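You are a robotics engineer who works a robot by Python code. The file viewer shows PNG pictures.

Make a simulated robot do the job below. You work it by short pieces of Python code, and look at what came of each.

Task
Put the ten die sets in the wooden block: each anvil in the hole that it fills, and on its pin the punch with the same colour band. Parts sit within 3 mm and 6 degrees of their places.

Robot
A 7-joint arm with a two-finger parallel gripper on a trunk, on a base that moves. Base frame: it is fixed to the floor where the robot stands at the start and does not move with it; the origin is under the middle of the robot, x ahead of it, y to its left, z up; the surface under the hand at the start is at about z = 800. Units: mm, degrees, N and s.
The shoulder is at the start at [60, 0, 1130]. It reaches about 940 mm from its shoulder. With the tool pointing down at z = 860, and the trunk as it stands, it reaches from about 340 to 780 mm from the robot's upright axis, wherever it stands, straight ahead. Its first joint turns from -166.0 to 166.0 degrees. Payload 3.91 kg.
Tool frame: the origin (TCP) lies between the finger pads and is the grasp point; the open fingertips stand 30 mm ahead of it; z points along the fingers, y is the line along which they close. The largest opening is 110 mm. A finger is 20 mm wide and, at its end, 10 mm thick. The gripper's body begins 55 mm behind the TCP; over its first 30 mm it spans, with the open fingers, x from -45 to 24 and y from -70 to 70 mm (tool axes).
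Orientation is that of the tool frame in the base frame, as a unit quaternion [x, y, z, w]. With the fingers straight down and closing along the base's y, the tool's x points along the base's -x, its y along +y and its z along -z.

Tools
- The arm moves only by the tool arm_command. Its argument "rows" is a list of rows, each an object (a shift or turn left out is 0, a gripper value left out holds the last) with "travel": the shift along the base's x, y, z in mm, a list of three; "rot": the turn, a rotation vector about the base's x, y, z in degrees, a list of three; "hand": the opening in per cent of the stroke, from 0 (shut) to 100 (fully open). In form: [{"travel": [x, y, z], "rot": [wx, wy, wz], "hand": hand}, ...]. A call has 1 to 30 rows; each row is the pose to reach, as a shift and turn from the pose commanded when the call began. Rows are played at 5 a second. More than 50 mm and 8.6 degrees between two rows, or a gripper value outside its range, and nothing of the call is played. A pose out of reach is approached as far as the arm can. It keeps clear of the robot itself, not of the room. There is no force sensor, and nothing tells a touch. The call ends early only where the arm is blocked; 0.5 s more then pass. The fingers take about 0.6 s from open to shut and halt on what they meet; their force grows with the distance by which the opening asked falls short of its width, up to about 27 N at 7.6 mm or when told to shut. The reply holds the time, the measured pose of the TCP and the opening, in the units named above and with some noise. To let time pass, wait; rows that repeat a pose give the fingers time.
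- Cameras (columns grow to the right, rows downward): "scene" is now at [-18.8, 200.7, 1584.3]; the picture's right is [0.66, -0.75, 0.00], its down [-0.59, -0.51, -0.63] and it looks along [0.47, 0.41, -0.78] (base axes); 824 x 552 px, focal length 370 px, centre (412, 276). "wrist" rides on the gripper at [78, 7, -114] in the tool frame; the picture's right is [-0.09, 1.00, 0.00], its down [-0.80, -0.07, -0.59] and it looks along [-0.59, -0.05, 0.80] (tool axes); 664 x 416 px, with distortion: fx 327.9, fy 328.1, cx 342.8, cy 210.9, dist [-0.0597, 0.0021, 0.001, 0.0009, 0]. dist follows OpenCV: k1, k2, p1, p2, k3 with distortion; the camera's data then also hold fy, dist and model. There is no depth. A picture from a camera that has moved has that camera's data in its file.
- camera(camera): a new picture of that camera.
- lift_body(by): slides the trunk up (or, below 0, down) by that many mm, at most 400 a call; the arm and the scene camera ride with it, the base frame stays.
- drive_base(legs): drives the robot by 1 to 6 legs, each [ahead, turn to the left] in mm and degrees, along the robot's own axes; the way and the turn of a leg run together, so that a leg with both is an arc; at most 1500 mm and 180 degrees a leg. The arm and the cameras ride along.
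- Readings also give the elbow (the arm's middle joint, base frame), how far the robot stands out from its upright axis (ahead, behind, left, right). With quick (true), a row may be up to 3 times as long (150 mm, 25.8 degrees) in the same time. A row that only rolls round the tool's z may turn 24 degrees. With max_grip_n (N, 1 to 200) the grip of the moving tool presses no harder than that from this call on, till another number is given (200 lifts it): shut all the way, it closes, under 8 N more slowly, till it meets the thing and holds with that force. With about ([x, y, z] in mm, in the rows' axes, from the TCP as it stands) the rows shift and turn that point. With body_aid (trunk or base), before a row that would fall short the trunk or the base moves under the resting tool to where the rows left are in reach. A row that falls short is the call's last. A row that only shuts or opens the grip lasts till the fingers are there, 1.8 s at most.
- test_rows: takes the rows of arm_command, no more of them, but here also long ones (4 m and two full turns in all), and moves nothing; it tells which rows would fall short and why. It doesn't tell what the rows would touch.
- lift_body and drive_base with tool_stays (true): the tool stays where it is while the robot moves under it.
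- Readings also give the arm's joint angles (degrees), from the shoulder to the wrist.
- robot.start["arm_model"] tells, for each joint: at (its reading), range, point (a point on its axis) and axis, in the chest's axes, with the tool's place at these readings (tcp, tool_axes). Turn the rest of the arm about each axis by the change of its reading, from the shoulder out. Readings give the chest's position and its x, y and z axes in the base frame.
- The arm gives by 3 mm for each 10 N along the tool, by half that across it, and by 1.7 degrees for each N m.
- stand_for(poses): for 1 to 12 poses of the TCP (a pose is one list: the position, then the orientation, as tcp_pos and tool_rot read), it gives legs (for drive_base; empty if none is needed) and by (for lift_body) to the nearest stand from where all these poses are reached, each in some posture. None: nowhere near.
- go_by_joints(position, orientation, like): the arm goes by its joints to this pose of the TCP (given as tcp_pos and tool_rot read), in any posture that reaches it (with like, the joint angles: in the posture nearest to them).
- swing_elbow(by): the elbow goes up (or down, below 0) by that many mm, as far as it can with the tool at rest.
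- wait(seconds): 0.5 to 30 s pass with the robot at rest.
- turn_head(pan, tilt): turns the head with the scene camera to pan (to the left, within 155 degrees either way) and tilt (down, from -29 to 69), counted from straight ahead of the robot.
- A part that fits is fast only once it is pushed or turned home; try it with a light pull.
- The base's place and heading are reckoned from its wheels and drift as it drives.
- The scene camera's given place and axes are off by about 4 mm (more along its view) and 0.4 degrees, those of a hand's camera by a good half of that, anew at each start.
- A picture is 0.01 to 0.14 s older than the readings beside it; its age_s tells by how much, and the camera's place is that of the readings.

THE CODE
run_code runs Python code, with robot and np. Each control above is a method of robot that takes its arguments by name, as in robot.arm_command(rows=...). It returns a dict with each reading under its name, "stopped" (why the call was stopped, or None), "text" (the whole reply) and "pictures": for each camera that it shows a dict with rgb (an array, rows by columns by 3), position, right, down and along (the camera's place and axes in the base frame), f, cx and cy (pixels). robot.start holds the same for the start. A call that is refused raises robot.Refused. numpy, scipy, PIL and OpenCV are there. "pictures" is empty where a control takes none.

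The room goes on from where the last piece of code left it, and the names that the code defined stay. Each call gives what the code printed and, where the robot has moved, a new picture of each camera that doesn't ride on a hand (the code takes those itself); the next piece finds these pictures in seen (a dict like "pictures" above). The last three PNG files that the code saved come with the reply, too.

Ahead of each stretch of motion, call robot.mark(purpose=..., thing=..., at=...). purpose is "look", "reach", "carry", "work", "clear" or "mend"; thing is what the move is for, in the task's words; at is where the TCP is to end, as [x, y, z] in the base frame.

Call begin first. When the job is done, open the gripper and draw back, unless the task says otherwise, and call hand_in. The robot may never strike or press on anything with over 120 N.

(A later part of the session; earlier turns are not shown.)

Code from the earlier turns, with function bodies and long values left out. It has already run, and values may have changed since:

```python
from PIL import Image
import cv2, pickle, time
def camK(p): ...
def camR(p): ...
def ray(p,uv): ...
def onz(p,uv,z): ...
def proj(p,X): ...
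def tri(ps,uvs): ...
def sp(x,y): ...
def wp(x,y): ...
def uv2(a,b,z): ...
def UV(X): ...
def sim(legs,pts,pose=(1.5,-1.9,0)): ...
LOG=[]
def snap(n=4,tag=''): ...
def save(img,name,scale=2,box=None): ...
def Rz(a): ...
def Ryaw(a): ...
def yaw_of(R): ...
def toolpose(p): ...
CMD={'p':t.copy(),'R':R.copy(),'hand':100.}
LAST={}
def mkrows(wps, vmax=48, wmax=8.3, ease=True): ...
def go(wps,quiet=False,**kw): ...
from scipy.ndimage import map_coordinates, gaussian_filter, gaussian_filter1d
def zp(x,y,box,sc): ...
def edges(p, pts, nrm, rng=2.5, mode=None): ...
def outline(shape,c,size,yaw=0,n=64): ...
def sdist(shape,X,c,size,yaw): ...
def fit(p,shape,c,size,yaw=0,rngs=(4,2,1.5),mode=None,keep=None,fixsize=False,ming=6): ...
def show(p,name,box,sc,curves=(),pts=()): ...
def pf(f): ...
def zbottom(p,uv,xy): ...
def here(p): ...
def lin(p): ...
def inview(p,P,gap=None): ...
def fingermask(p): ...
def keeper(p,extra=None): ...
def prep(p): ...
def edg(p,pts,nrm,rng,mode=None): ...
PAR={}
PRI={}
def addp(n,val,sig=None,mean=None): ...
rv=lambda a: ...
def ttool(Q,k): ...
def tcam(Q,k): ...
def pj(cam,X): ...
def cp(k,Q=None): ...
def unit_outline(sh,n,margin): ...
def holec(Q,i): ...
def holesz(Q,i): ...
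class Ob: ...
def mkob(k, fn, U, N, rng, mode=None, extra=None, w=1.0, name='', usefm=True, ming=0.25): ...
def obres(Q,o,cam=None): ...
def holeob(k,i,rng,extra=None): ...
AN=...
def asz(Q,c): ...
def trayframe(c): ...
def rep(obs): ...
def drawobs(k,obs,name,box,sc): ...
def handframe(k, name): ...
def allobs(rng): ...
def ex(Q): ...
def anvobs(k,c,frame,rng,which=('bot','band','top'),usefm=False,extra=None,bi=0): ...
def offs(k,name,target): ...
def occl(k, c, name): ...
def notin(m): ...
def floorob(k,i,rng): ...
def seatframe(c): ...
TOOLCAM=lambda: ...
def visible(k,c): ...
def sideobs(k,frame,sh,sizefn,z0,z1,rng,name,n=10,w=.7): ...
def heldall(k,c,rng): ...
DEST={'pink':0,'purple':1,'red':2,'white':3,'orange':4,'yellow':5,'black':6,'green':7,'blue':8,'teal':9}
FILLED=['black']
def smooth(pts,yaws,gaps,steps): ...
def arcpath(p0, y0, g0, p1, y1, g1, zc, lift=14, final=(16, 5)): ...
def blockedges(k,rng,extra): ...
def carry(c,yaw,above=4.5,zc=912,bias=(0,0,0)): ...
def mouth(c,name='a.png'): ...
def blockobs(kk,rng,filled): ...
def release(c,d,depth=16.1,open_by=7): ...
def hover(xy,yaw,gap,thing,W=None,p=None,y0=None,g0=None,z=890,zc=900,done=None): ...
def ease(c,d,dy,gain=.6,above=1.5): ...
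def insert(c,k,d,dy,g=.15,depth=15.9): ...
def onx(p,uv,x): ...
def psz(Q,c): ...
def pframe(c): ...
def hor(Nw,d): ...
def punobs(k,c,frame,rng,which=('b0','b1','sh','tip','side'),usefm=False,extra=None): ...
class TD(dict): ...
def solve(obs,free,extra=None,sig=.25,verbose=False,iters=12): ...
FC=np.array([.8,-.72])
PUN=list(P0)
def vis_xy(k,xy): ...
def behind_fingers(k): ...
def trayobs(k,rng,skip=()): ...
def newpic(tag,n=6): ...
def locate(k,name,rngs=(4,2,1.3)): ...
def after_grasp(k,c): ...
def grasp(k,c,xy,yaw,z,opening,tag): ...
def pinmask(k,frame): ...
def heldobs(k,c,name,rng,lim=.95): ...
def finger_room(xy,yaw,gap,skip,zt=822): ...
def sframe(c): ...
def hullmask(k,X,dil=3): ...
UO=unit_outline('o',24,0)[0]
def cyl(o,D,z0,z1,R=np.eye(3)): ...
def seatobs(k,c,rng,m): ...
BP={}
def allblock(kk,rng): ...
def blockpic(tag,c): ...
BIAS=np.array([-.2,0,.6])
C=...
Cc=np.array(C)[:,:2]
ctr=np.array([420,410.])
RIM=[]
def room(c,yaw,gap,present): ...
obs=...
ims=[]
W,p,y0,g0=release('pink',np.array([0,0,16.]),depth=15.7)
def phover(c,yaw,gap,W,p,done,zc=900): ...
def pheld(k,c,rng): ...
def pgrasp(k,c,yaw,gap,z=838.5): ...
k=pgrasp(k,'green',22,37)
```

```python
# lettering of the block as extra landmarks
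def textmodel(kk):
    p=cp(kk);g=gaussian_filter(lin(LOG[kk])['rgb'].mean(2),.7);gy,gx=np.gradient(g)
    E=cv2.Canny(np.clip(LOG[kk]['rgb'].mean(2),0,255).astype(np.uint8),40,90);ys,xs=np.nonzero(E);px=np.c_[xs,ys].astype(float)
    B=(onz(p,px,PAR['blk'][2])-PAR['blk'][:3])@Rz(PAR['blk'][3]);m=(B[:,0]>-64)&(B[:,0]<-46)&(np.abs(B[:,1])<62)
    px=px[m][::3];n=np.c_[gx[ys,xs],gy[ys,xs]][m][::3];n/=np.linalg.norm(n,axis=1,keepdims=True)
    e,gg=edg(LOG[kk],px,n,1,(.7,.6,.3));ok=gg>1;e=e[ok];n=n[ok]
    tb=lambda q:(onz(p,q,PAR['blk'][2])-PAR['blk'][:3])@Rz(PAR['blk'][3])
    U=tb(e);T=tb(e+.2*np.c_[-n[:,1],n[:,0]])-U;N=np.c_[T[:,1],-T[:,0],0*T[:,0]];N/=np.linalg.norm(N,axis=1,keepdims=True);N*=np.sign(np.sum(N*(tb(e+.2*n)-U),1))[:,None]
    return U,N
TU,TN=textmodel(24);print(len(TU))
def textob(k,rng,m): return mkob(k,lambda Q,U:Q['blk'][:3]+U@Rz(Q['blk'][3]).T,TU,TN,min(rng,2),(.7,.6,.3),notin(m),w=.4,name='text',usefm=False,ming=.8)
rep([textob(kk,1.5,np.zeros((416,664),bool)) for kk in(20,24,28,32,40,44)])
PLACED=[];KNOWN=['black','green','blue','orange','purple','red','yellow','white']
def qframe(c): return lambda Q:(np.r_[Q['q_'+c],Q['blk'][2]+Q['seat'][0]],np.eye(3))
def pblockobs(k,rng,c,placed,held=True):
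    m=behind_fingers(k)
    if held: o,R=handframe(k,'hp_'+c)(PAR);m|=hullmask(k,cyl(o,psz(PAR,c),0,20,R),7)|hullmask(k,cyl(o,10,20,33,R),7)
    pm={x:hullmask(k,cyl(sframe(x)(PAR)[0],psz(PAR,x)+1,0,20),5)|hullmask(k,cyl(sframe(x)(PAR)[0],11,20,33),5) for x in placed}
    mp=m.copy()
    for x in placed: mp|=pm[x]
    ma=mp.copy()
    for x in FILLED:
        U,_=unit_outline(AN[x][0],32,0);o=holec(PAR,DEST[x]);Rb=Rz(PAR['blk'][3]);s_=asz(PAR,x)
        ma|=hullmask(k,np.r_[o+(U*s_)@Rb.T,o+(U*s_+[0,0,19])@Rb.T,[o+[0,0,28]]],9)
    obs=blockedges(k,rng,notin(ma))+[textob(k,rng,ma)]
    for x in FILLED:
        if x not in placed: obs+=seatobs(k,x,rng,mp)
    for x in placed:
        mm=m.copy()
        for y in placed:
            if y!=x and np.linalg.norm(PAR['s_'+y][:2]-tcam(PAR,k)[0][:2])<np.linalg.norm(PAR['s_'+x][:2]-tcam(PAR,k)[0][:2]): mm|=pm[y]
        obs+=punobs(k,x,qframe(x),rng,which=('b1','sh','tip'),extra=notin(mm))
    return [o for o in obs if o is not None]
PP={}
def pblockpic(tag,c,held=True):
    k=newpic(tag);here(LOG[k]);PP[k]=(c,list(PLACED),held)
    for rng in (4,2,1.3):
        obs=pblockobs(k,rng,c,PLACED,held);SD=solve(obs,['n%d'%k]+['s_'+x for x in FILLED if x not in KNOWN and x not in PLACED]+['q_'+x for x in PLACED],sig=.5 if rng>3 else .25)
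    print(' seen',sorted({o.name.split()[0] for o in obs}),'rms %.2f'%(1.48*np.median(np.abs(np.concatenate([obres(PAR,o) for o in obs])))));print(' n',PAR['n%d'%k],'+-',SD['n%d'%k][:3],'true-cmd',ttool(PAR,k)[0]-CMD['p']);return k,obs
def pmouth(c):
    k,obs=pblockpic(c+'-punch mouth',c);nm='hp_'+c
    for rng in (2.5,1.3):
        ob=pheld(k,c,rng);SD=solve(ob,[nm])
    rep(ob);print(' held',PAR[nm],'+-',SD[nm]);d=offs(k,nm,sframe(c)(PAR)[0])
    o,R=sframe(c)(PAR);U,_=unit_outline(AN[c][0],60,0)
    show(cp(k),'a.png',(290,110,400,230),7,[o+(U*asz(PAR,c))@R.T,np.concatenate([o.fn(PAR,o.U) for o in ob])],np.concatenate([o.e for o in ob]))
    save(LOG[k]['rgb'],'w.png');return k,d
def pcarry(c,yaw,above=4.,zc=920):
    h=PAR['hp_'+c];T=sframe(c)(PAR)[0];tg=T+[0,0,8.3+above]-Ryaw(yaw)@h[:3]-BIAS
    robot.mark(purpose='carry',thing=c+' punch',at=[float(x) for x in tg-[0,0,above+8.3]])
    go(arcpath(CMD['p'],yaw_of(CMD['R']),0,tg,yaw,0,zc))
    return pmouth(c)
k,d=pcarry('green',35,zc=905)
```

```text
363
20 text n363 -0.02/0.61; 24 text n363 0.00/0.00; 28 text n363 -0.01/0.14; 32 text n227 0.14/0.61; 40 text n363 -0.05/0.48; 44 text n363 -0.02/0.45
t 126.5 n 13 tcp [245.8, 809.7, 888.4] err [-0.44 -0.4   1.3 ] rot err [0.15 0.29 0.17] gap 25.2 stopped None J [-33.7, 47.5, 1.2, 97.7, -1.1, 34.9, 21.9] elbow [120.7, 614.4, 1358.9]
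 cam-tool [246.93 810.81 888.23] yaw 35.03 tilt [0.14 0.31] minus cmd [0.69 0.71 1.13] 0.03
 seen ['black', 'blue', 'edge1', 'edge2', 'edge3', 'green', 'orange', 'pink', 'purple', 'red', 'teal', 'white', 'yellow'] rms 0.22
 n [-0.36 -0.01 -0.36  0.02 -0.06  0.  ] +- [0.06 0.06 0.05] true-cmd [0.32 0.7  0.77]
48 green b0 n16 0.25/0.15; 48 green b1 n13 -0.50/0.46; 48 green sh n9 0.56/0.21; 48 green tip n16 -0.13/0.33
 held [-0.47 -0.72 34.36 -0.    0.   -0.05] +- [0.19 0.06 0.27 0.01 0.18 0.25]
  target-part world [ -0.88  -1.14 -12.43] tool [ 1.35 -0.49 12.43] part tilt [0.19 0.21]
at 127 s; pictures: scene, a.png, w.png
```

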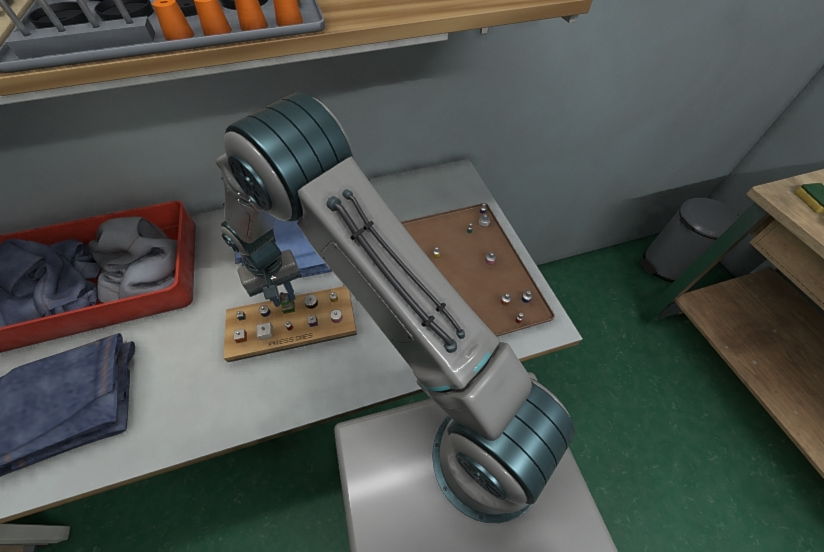

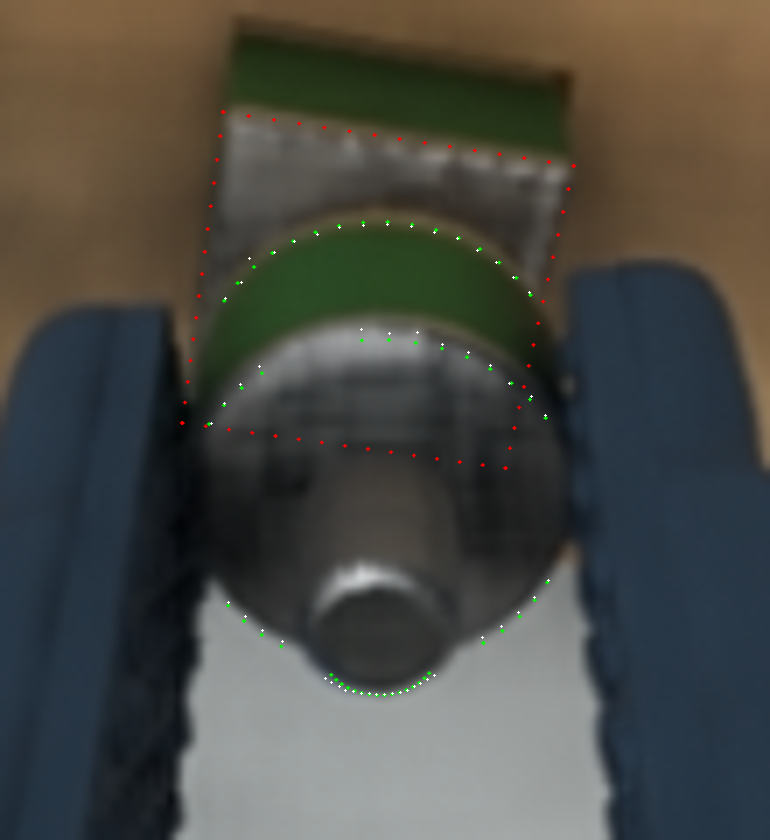

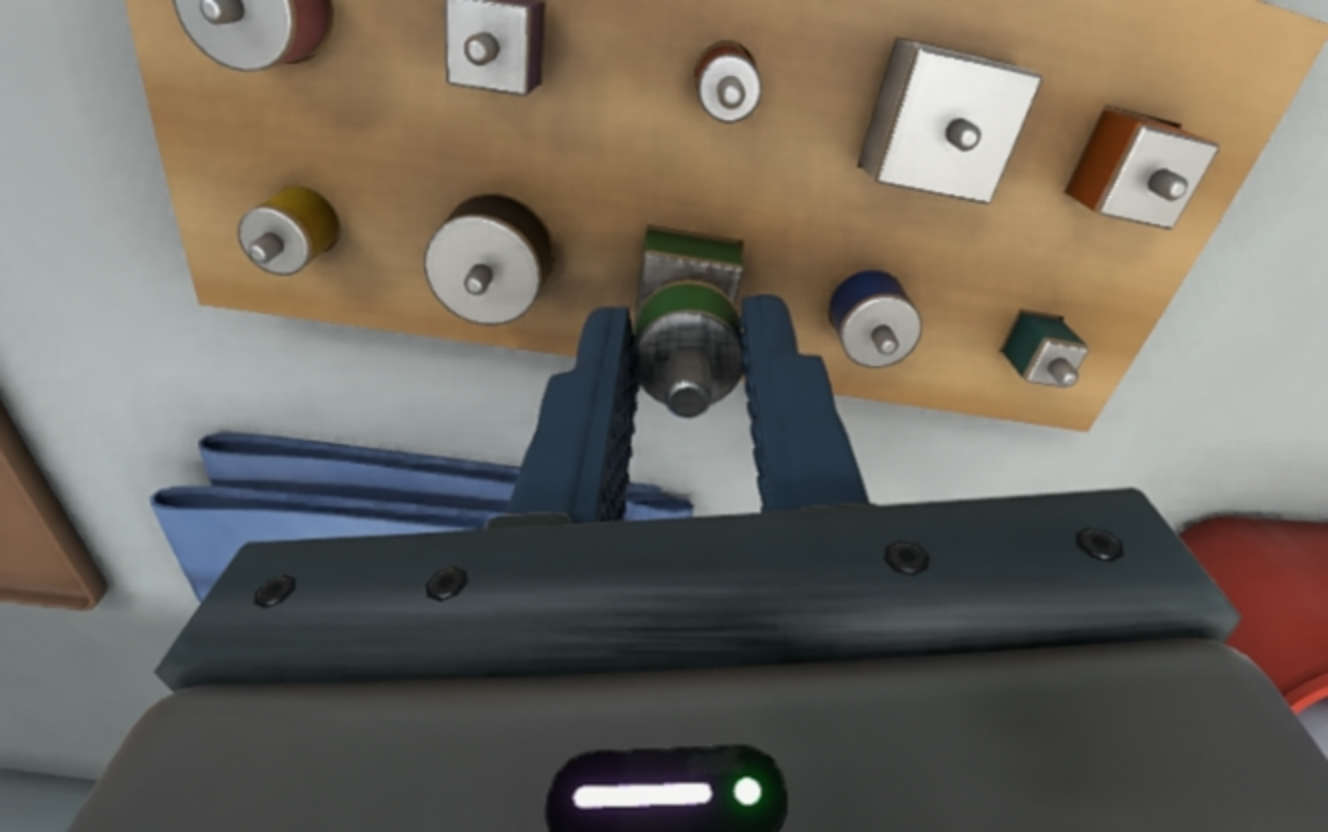

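```python
c24=(tcam(PAR,24)[0]-PAR['blk'][:3])@Rz(PAR['blk'][3]);TU0=TU.copy();best=[]
for dz in (-.6,-.3,0,.3,.5,.7,1):
    TU=TU0+(c24-TU0)*dz/c24[2];r_=np.concatenate([obres(PAR,textob(kk,1.5,np.zeros((416,664),bool))) for kk in(20,28,32,40,44)]);best.append((np.median(np.abs(r_))*1.48,dz))
print(best);dz=min(best)[1];TU=TU0+(c24-TU0)*dz/c24[2]
PAR['hp_green'][:]=[.2,-.72,34.32,0,0,0]
d=offs(k,'hp_green',sframe('green')(PAR)[0])
def pinsert(c,k,d,g=.45,press=.6):
    e=ttool(PAR,k)[0]-CMD['p'];dd=d+e-(g*e+(1-g)*BIAS)
    p0=CMD['p'].copy();yaw=yaw_of(CMD['R']);xy=p0+[dd[0],dd[1],0]
    tg=xy+[0,0,dd[2]-press];print(' corr',dd)
    go([(xy+[0,0,min(0,dd[2]+8.3+1.5)],yaw,0),(xy+[0,0,dd[2]+5.5],yaw,0,2.2),(tg,yaw,0,3.3)])
    k,obs=pblockpic(c+'-punch on',c);d=offs(k,'hp_'+c,sframe(c)(PAR)[0])
    ob=pheld(k,c,2);rep(ob)
    drawobs(k,ob,'a.png',(290,110,400,230),7);return k,d
k,d=pinsert('green',k,d)
```

```text
[(np.float64(0.693598492117488), -0.6), (np.float64(0.5813954411146215), -0.3), (np.float64(0.39744656942161766), 0), (np.float64(0.1985104258363016), 0.3), (np.float64(0.1980892070598381), 0.5), (np.float64(0.31828484887786873), 0.7), (np.float64(0.4698086588880663), 1)]
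  target-part world [ -0.33  -0.76 -12.47] tool [ 0.68 -0.49 12.47] part tilt [0.16 0.25]
 corr [ -0.04  -0.37 -12.38]
t 128.1 n 5 tcp [246.0, 809.5, 877.8] err [-0.2  -0.23  3.67] rot err [-0.25  0.04  0.02] gap 25.2 stopped None J [-34.1, 48.9, 0.8, 97.4, -1.3, 34.0, 22.3] elbow [120.5, 623.0, 1352.6]
 cam-tool [245.67 809.5  876.12] yaw 34.99 tilt [-0.24  0.1 ] minus cmd [-0.52 -0.23  1.99] -0.01
 seen ['black', 'blue', 'edge1', 'edge2', 'edge3', 'orange', 'pink', 'purple', 'red', 'teal', 'white', 'yellow'] rms 0.27
 n [0.44 0.26 0.11 0.2  0.02 0.05] +- [0.05 0.05 0.05] true-cmd [-0.08  0.03  2.1 ]
  target-part world [ 0.04  0.4  -0.83] tool [-0.26  0.31  0.83] part tilt [-0.04  0.12]
49 green b0 n16 0.43/0.39; 49 green b1 n16 0.30/0.99; 49 green sh n8 -0.32/0.14; 49 green tip n17 -1.15/0.16
at 128 s; pictures: scene, a.png
```

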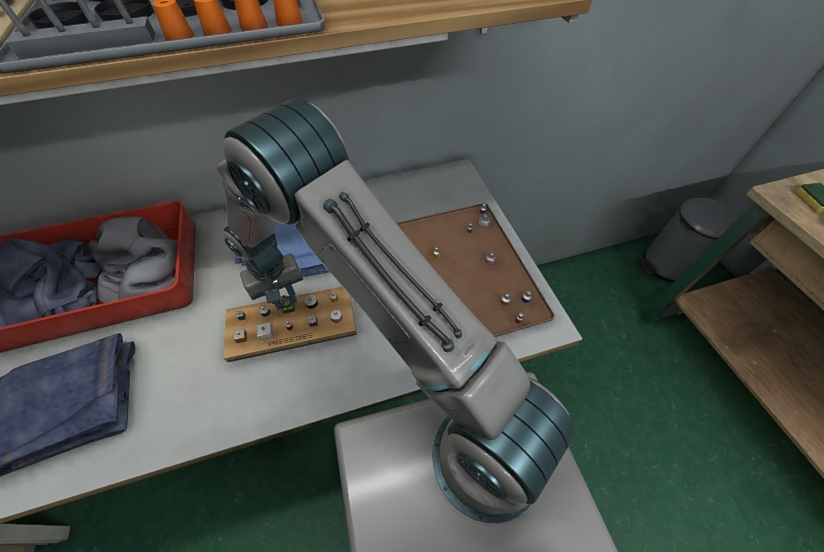

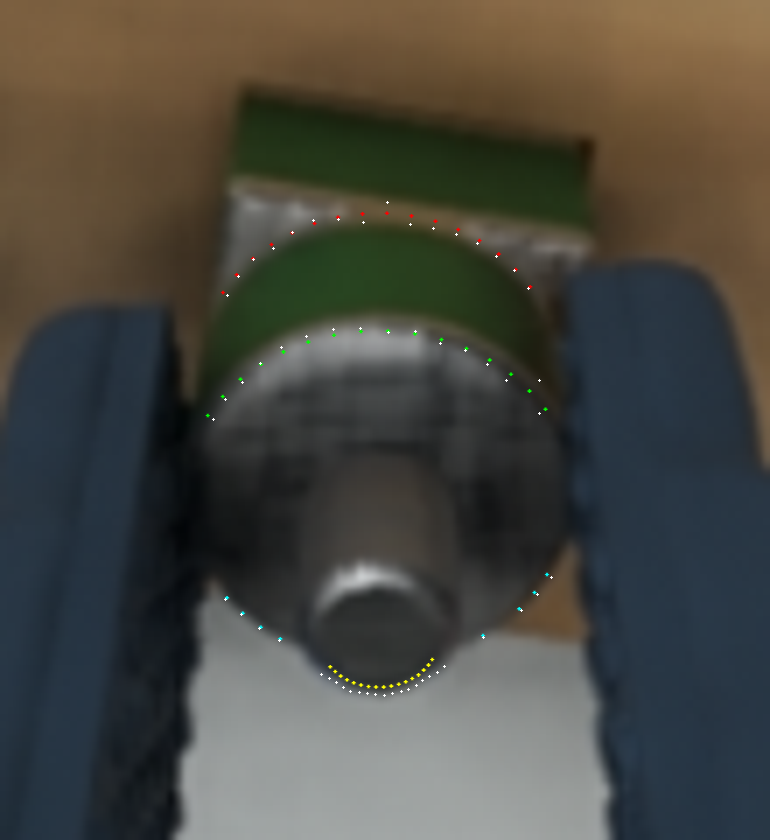

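```python
robot.mark(purpose='work',thing='green punch',at=[float(x) for x in CMD['p']-[0,0,1.5]])
go([(CMD['p']-[0,0,1.6],35,0)])
k,obs=pblockpic('green-punch pressed','green');d=offs(k,'hp_green',sframe('green')(PAR)[0])
ob=pheld(k,'green',2);rep(ob)
drawobs(k,ob,'a.png',(290,110,400,230),7);
```

```text
t 128.5 n 1 tcp [246.1, 809.4, 877.7] err [-0.1  -0.33  5.17] rot err [-0.22 -0.07  0.02] gap 25.2 stopped None J [-34.1, 48.9, 0.8, 97.4, -1.3, 33.9, 22.3] elbow [120.5, 623.0, 1352.6]
 cam-tool [245.62 809.47 876.1 ] yaw 35.00 tilt [-0.16  0.07] minus cmd [-0.58 -0.26  3.58] 0.00
 seen ['black', 'blue', 'edge1', 'edge2', 'edge3', 'orange', 'pink', 'purple', 'red', 'teal', 'white', 'yellow'] rms 0.25
 n [ 0.46  0.39  0.09 -0.01 -0.07  0.07] +- [0.05 0.05 0.05] true-cmd [-0.11  0.13  3.67]
  target-part world [ 0.    0.38 -0.8 ] tool [-0.22  0.31  0.8 ] part tilt [-0.17  0.01]
50 green b0 n16 0.54/0.44; 50 green b1 n16 0.30/0.89; 50 green sh n9 -0.27/0.08; 50 green tip n17 -1.16/0.18
at 129 s; pictures: scene, a.png
```

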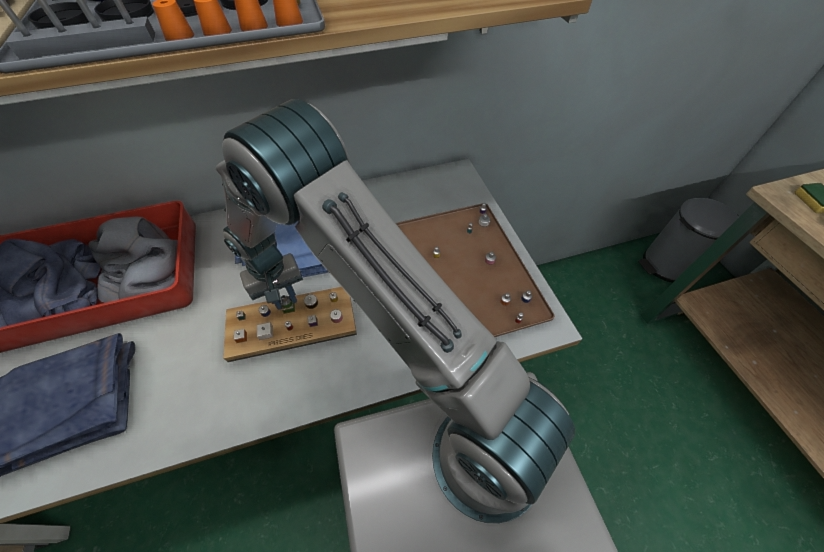

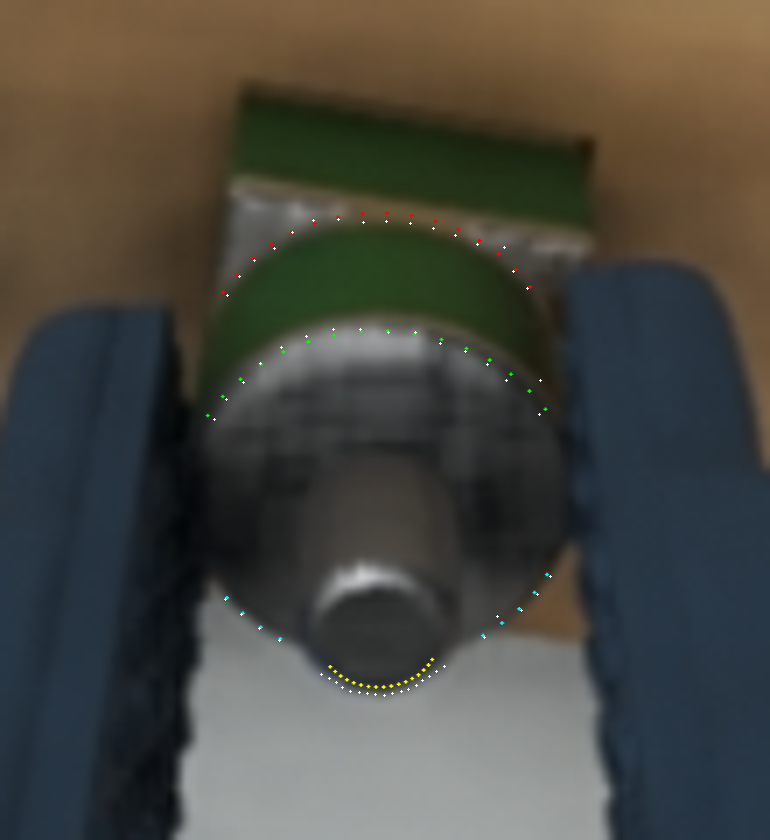

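```python
def prelease(c,k,open_by=8):
    e=(ttool(PAR,k)[0]-CMD['p'])[2];p=CMD['p']+[0,0,max(0,e-1.2)];yaw=yaw_of(CMD['R'])
    W=([(p,yaw,0)] if e>2.4 else []);p=p if W else CMD['p'].copy()
    PLACED.append(c);addp('q_'+c,handframe(k,'hp_'+c)(PAR)[0][:2],.5)
    return W+[(p,yaw,psz(PAR,c)+open_by)],p
def pmouth(c):
    k,obs=pblockpic(c+'-punch mouth',c);nm='hp_'+c;keep=PAR[nm].copy()
    for rng in (2.5,1.3):
        ob=pheld(k,c,rng);SD=solve(ob,[nm])
    print(' held check',PAR[nm],'kept',keep);PAR[nm]=keep;d=offs(k,nm,sframe(c)(PAR)[0])
    o,R=sframe(c)(PAR);U,_=unit_outline(AN[c][0],60,0)
    a=show(cp(k),None,(295,115,395,225),7,[o+(U*asz(PAR,c))@R.T,np.concatenate([o.fn(PAR,o.U) for o in ob])])
    b=show(cp(k-1),None,(295,115,395,225),7,[np.concatenate([o.fn(PAR,o.U) for o in pheld(k-1,c,1.3)])])
    Image.fromarray(np.hstack([b,a])).save('a.png')
    save(LOG[k]['rgb'],'w.png');return k,d
KNOWN=list(AN)
W,p=prelease('green',k)
k=phover('yellow',15,32,W,p,'green punch',zc=920)
assert np.linalg.norm(PAR['p_yellow']-PRI['p_yellow'][0])<2
k=pgrasp(k,'yellow',15,29)
assert 15<LAST['r']['finger_gap']<19.5
k,d=pcarry('yellow',30,zc=905)
```

```text
t 133.1 n 14 tcp [462.8, 472.5, 883.4] err [ 0.24 -2.45  1.4 ] rot err [-0.01  0.11  0.17] gap 32.4 stopped None J [8.4, 47.0, -1.5, 100.1, 2.2, 33.0, -4.9] elbow [245.7, 428.2, 1362.5]
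 cam-tool [461.84 474.14 881.39] yaw 15.10 tilt [0.05 0.02] minus cmd [-0.72 -0.81 -0.61] 0.10
 seen ['pink', 'teal', 'yellow']
51 yellow b0 n18 0.48/0.14; 51 yellow b1 n18 -0.12/0.33; 51 yellow sh n14 0.35/0.27; 51 yellow tip n24 0.16/0.39
 n [ 0.44 -0.47  0.98 -0.1   0.09  0.17] p_yellow [462.15 474.11] true-cmd [-0.28 -1.28  0.37]
t 134.5 n 4 tcp [462.5, 473.9, 839.7] err [-0.47 -2.01  1.65] rot err [-0.03  0.23  0.17] gap 17.1 stopped None J [8.5, 52.5, -1.3, 98.5, 2.4, 29.2, -4.9] elbow [264.4, 437.0, 1332.5]
 cam-tool [463.77 474.55 838.35] yaw 15.09 tilt [0.11 0.2 ] minus cmd [ 0.8  -1.37  0.31] 0.09
 seen ['pink', 'yellow']
52 yellow b0 n17 0.29/0.15; 52 yellow b1 n16 -0.41/0.65; 52 yellow sh n5 0.40/0.16; 52 yellow tip n16 0.08/0.40
 n [-0.17  0.24  0.25  0.03  0.02 -0.01] held [ 0.33 -0.71 34.65 -0.   -0.05 -0.15] +- [0.23 0.06 0.39 0.01 0.18 0.26] true-cmd [ 0.64 -1.12  0.55]
t 137.5 n 13 tcp [282.4, 708.8, 889.0] err [-0.46 -0.15  1.57] rot err [0.   0.   0.13] gap 17.1 stopped None J [-24.4, 42.2, 0.0, 110.0, 0.0, 27.7, 15.7] elbow [146.8, 566.5, 1387.8]
 cam-tool [281.72 709.14 888.66] yaw 30.22 tilt [0.11 0.  ] minus cmd [-1.15  0.19  1.23] 0.22
 seen ['black', 'blue', 'edge1', 'edge2', 'green', 'pink', 'purple', 'red', 'text', 'white', 'yellow'] rms 0.23
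 n [ 0.56  0.18 -0.18 -0.05  0.02  0.1 ] +- [0.08 0.07 0.12] true-cmd [-0.59  0.37  1.05]
 held check [ 0.81 -0.72 34.5   0.    0.02  0.25] kept [ 0.33 -0.71 34.65 -0.   -0.05 -0.15]
  target-part world [  0.4   -0.41 -12.75] tool [-0.14 -0.57 12.75] part tilt [ 0.1  -0.13]
at 138 s; pictures: scene, b.png, a.png, w.png
```

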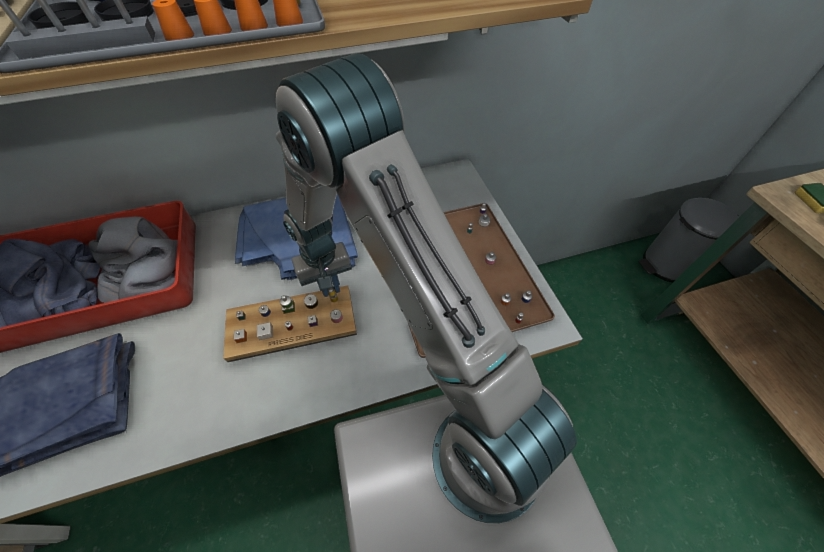

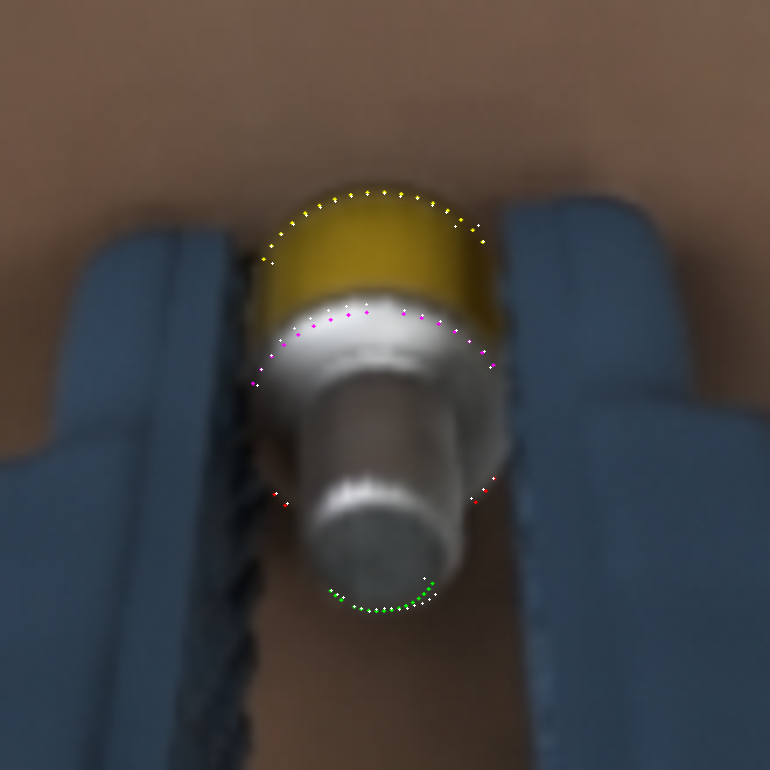

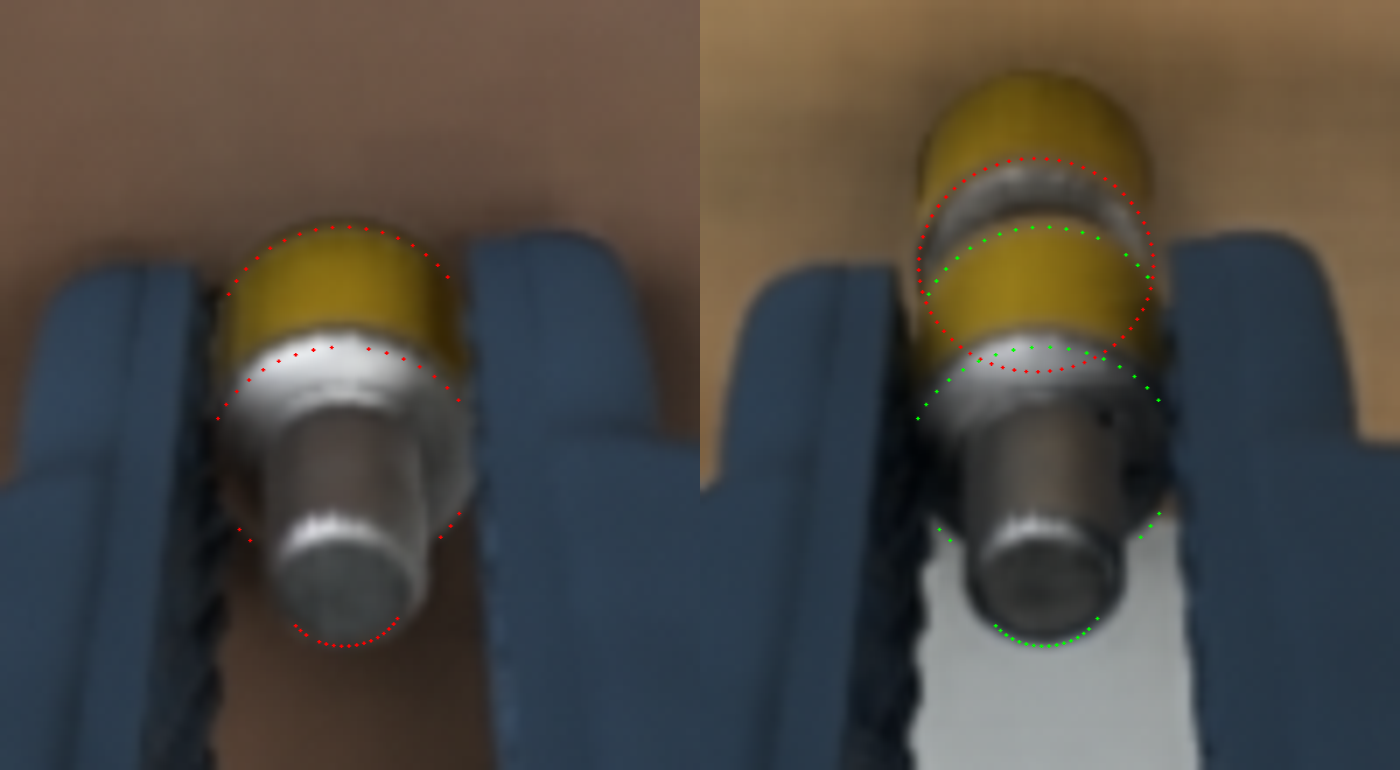

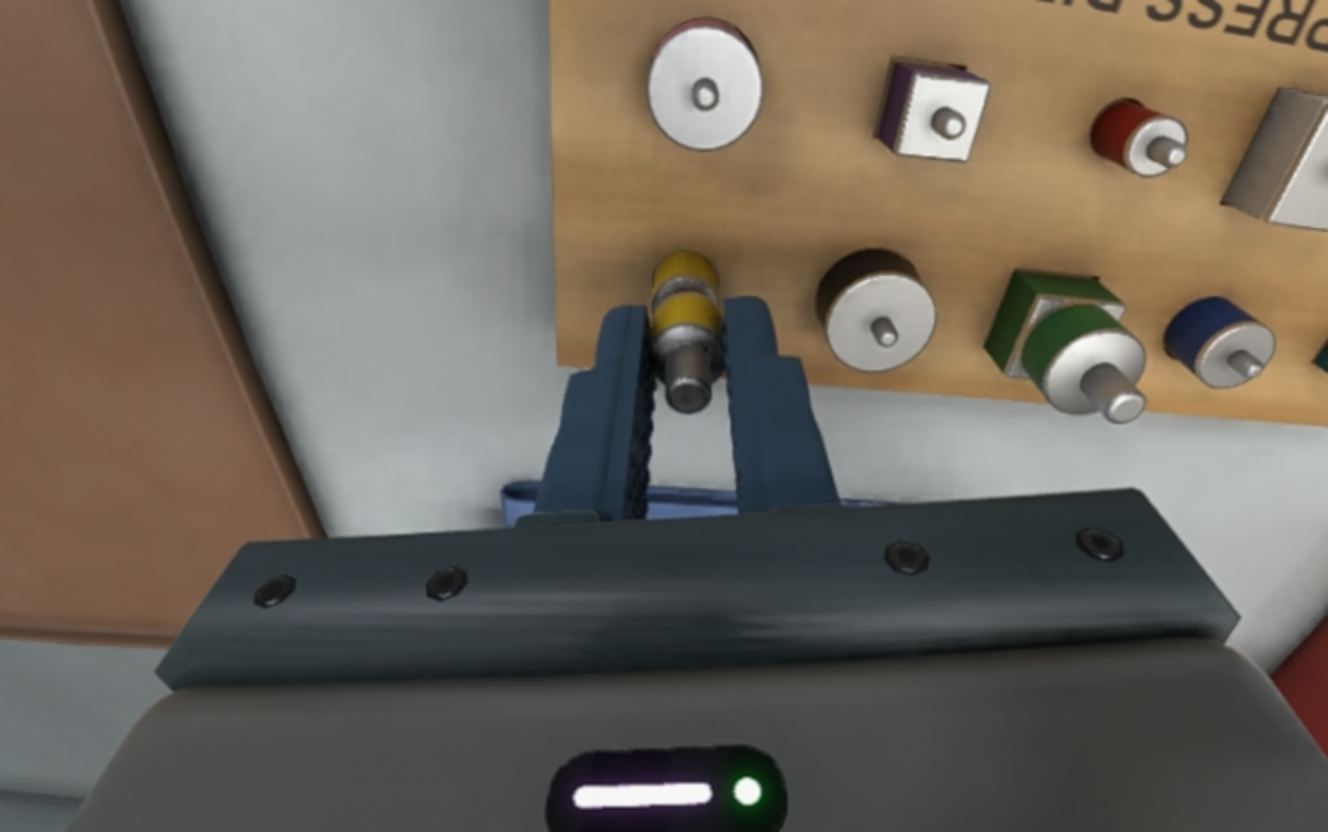

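```python
TC=TOOLCAM()
def colprof(kk,x,y0,y1):
    ys=np.arange(y0,y1,.25);return ys,np.stack([map_coordinates(c_,[ys,ys*0+x],order=3,prefilter=False) for c_ in LOG[kk]['coef']],-1)
for kk,c in((48,'green'),(53,'yellow')):
    h=PAR['hp_'+c];ys,pr=colprof(kk,344,203,214);g=np.gradient(pr.sum(1));yt=ys[g.argmax()]
    print(c,'stem far edge',yt,'x',onz(TC,(344,yt),h[2]-31.3)[0]+4.6)
print('bottom edge',onz(TC,(345,139.3),34.32-.5)[0]-13,onz(TC,(344,144.9),34.65-.5)[0]-9)
ims=[show(cp(kk),None,(320,132,370,216),10) for kk in(47,48,52,53)]
Image.fromarray(np.hstack(ims)).save('a.png')
```

```text
green stem far edge 208.75 x -0.21055739929078676
yellow stem far edge 206.75 x 0.6174261742023699
bottom edge 0.8415180623801461 1.8307502026319185
at 138 s; pictures: a.png
```

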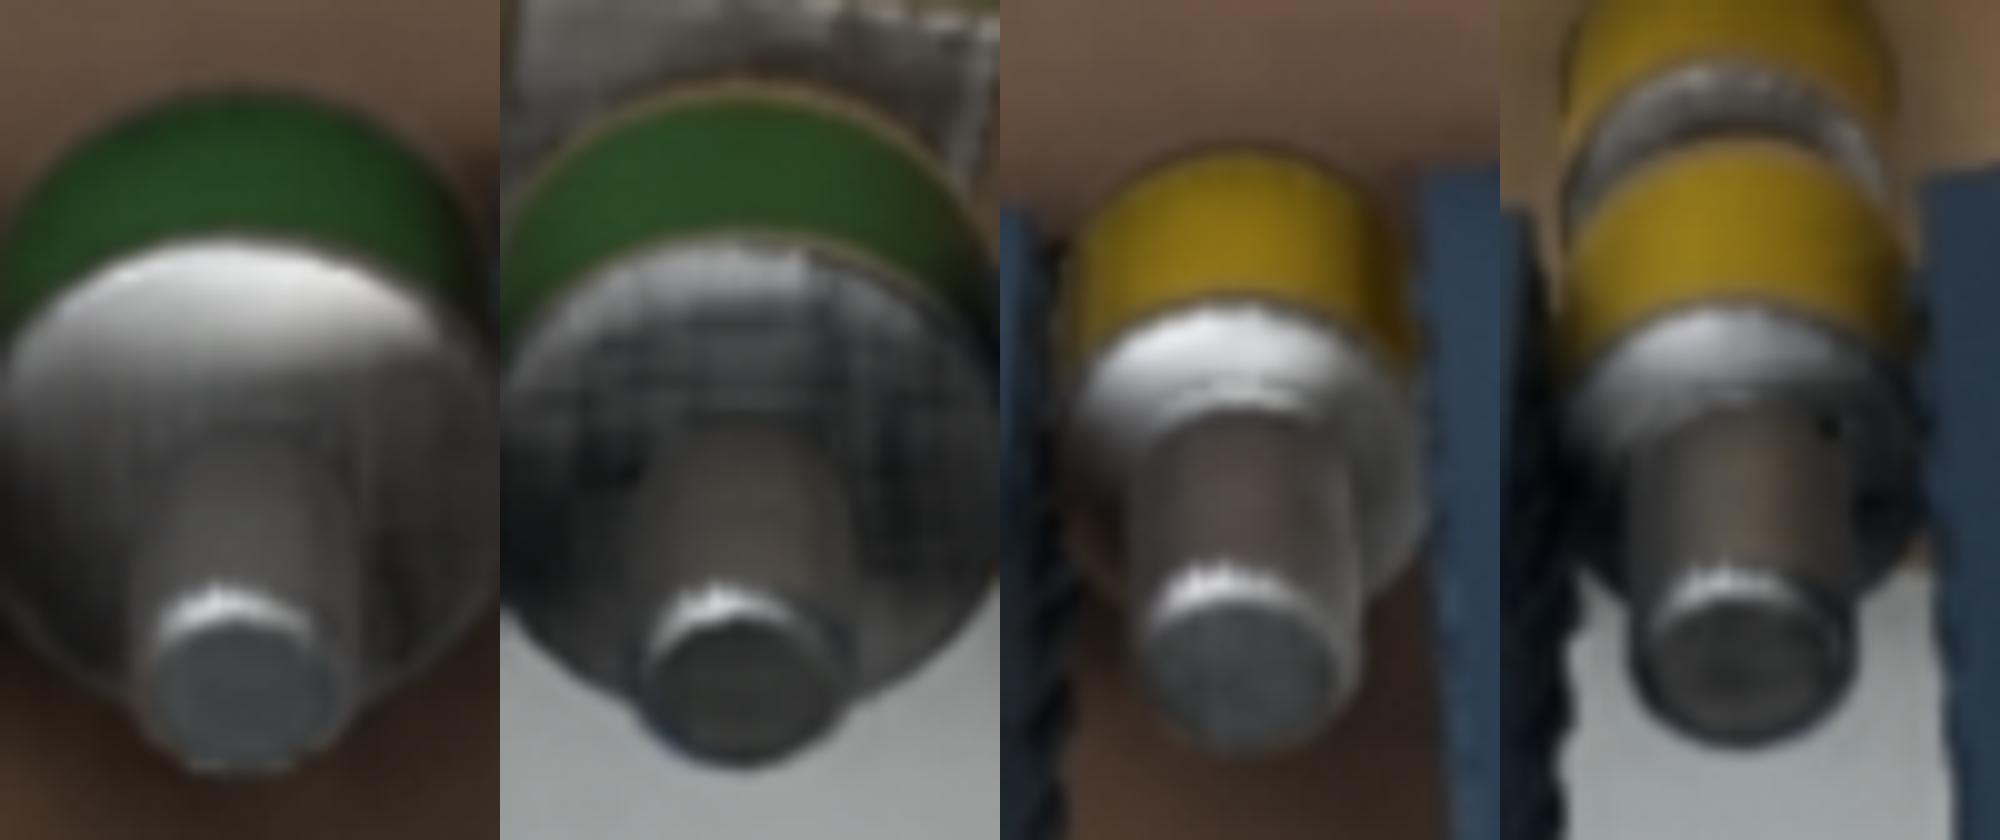

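```python
def hl(kk,hz):
    ys=np.arange(182,200,.1);v=sum(map_coordinates(LOG[kk]['coef'][2],[ys,ys*0+x],order=3,prefilter=False) for x in np.arange(341.5,346.1,.5))
    v=gaussian_filter1d(v,5);y=ys[v.argmax()];return y,onz(TC,(344,y),hz-32)[0]
HLC=hl(48,34.5)[1]-.4;print(hl(47,34.5),hl(48,34.5),hl(52,34.65),hl(53,34.65),HLC)
def sethx(k,c):
    h=PAR['hp_'+c];y,x=hl(k,h[2]);print(' highlight row %.1f -> x %.2f (edge fit %.2f)'%(y,x-HLC,h[0]))
    if abs(x-HLC-h[0])<1.6: h[0]=x-HLC
    h[3:]=0
sethx(k,'yellow');d=offs(k,'hp_yellow',sframe('yellow')(PAR)[0])
k,d=pinsert('yellow',k,d,press=.3)
print(hl(k,PAR['hp_yellow'][2]))
```

```text
(np.float64(191.99999999999943), np.float64(4.159818423001312)) (np.float64(191.89999999999944), np.float64(4.209314650984837)) (np.float64(190.09999999999954), np.float64(5.001209543852312)) (np.float64(189.89999999999955), np.float64(5.099524248962993)) 3.809314650984837
 highlight row 189.9 -> x 1.29 (edge fit 0.33)
  target-part world [  1.22   0.08 -12.75] tool [-1.09 -0.57 12.75] part tilt [0.06 0.03]
 corr [  1.01   0.28 -12.5 ]
t 139.0 n 5 tcp [283.2, 707.8, 876.1] err [-0.68 -1.43  1.47] rot err [-0.08 -0.14  0.02] gap 17.1 stopped None J [-24.5, 43.8, -0.2, 109.7, 0.0, 26.3, 15.9] elbow [148.6, 569.8, 1377.2]
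 cam-tool [283.06 708.28 875.37] yaw 30.16 tilt [ 0.02 -0.05] minus cmd [-0.81 -0.95  0.74] 0.16
 seen ['black', 'blue', 'edge1', 'edge2', 'green', 'pink', 'purple', 'red', 'text'] rms 0.29
 n [ 0.32  0.77  0.77  0.02 -0.   -0.03] +- [0.07 0.06 0.12] true-cmd [-0.5  -0.18  1.51]
  target-part world [ 0.08  0.36 -0.41] tool [-0.25  0.27  0.41] part tilt [ 0.04 -0.05]
54 yellow b0 n17 -0.01/1.70; 54 yellow b1 n17 0.61/0.77; 54 yellow sh n5 -0.66/0.29; 54 yellow tip n17 -1.65/0.26
(np.float64(189.89999999999955), np.float64(5.097763765938282))
at 139 s; pictures: scene, a.png
```

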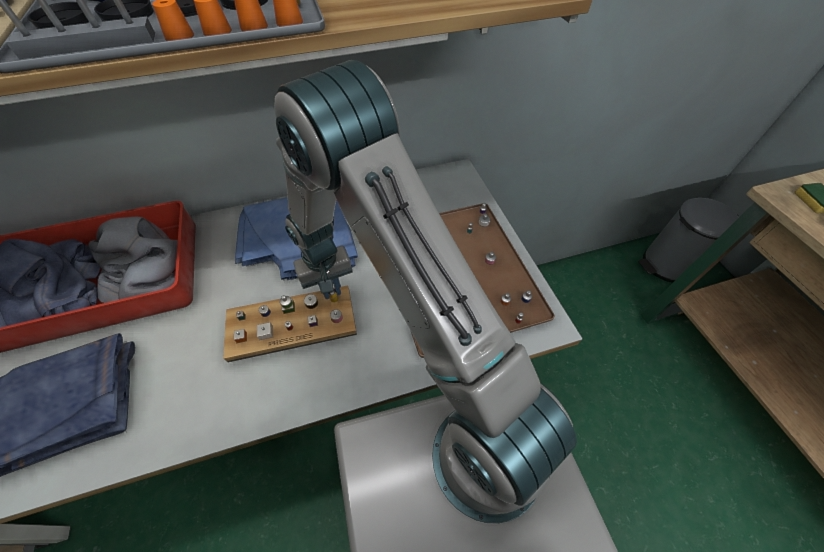

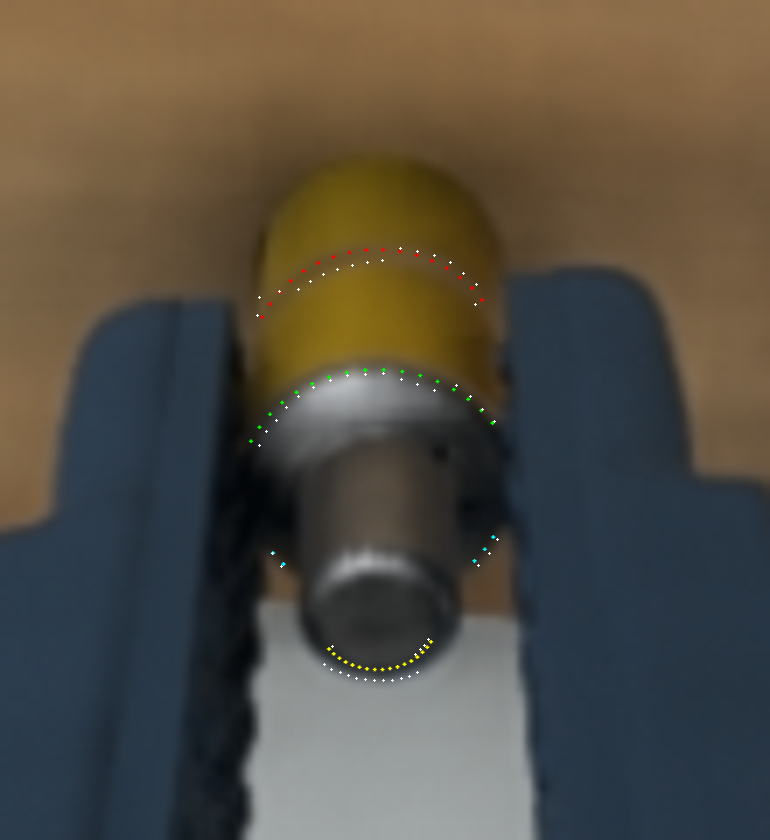

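```python
print([(y,room('white',y,38,PUN)) for y in(-45,-40,-35,-30,-25)])
W,p=prelease('yellow',k)
k=phover('white',-34,40,W,p,'yellow punch',zc=920)
t,R=ttool(PAR,k)
def footprint(c,yaw,gap,z):
    out=[]
    for sg in(1,-1):
        for a,b in(((-10,gap/2),(10,gap/2)),((10,gap/2),(10,gap/2+10)),((10,gap/2+10),(-10,gap/2+10)),((-10,gap/2+10),(-10,gap/2))):
            out+=list(np.linspace(a,b,8)*[1,sg])
    return np.c_[np.array(out)@Rz(yaw)[:2,:2].T+PAR['p_'+c],np.full(len(out),z)]
show(cp(k),'b.png',(270,90,450,230),6,[footprint('white',-34,38,810)]);
```

```text
[(-45, (np.float64(1.2633262427147098), 'purple')), (-40, (np.float64(3.7417021732334206), 'purple')), (-35, (np.float64(6.138625205594018), 'purple')), (-30, (np.float64(4.745710358992536), 'rim')), (-25, (np.float64(3.276280668557874), 'rim'))]
t 142.9 n 15 tcp [595.6, 347.4, 881.3] err [-2.15 -1.24 -0.7 ] rot err [-0.3   0.21  0.03] gap 40.0 stopped None J [15.7, 62.3, -13.6, 67.5, 15.0, 51.9, 24.1] elbow [299.0, 391.5, 1275.4]
 cam-tool [595.51 347.56 881.27] yaw -33.95 tilt [-0.23  0.21] minus cmd [-2.25 -1.07 -0.73] 0.05
 seen ['purple', 'teal', 'white']
55 white b0 n17 0.62/0.64; 55 white b1 n17 0.20/0.11; 55 white sh n27 0.06/0.14; 55 white tip n25 0.29/0.36
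 n [ 1.58  0.25  0.57  0.    0.01 -0.03] p_white [597.   347.69] true-cmd [-0.66 -0.82 -0.15]
at 143 s; pictures: scene, w.png, b.png
```

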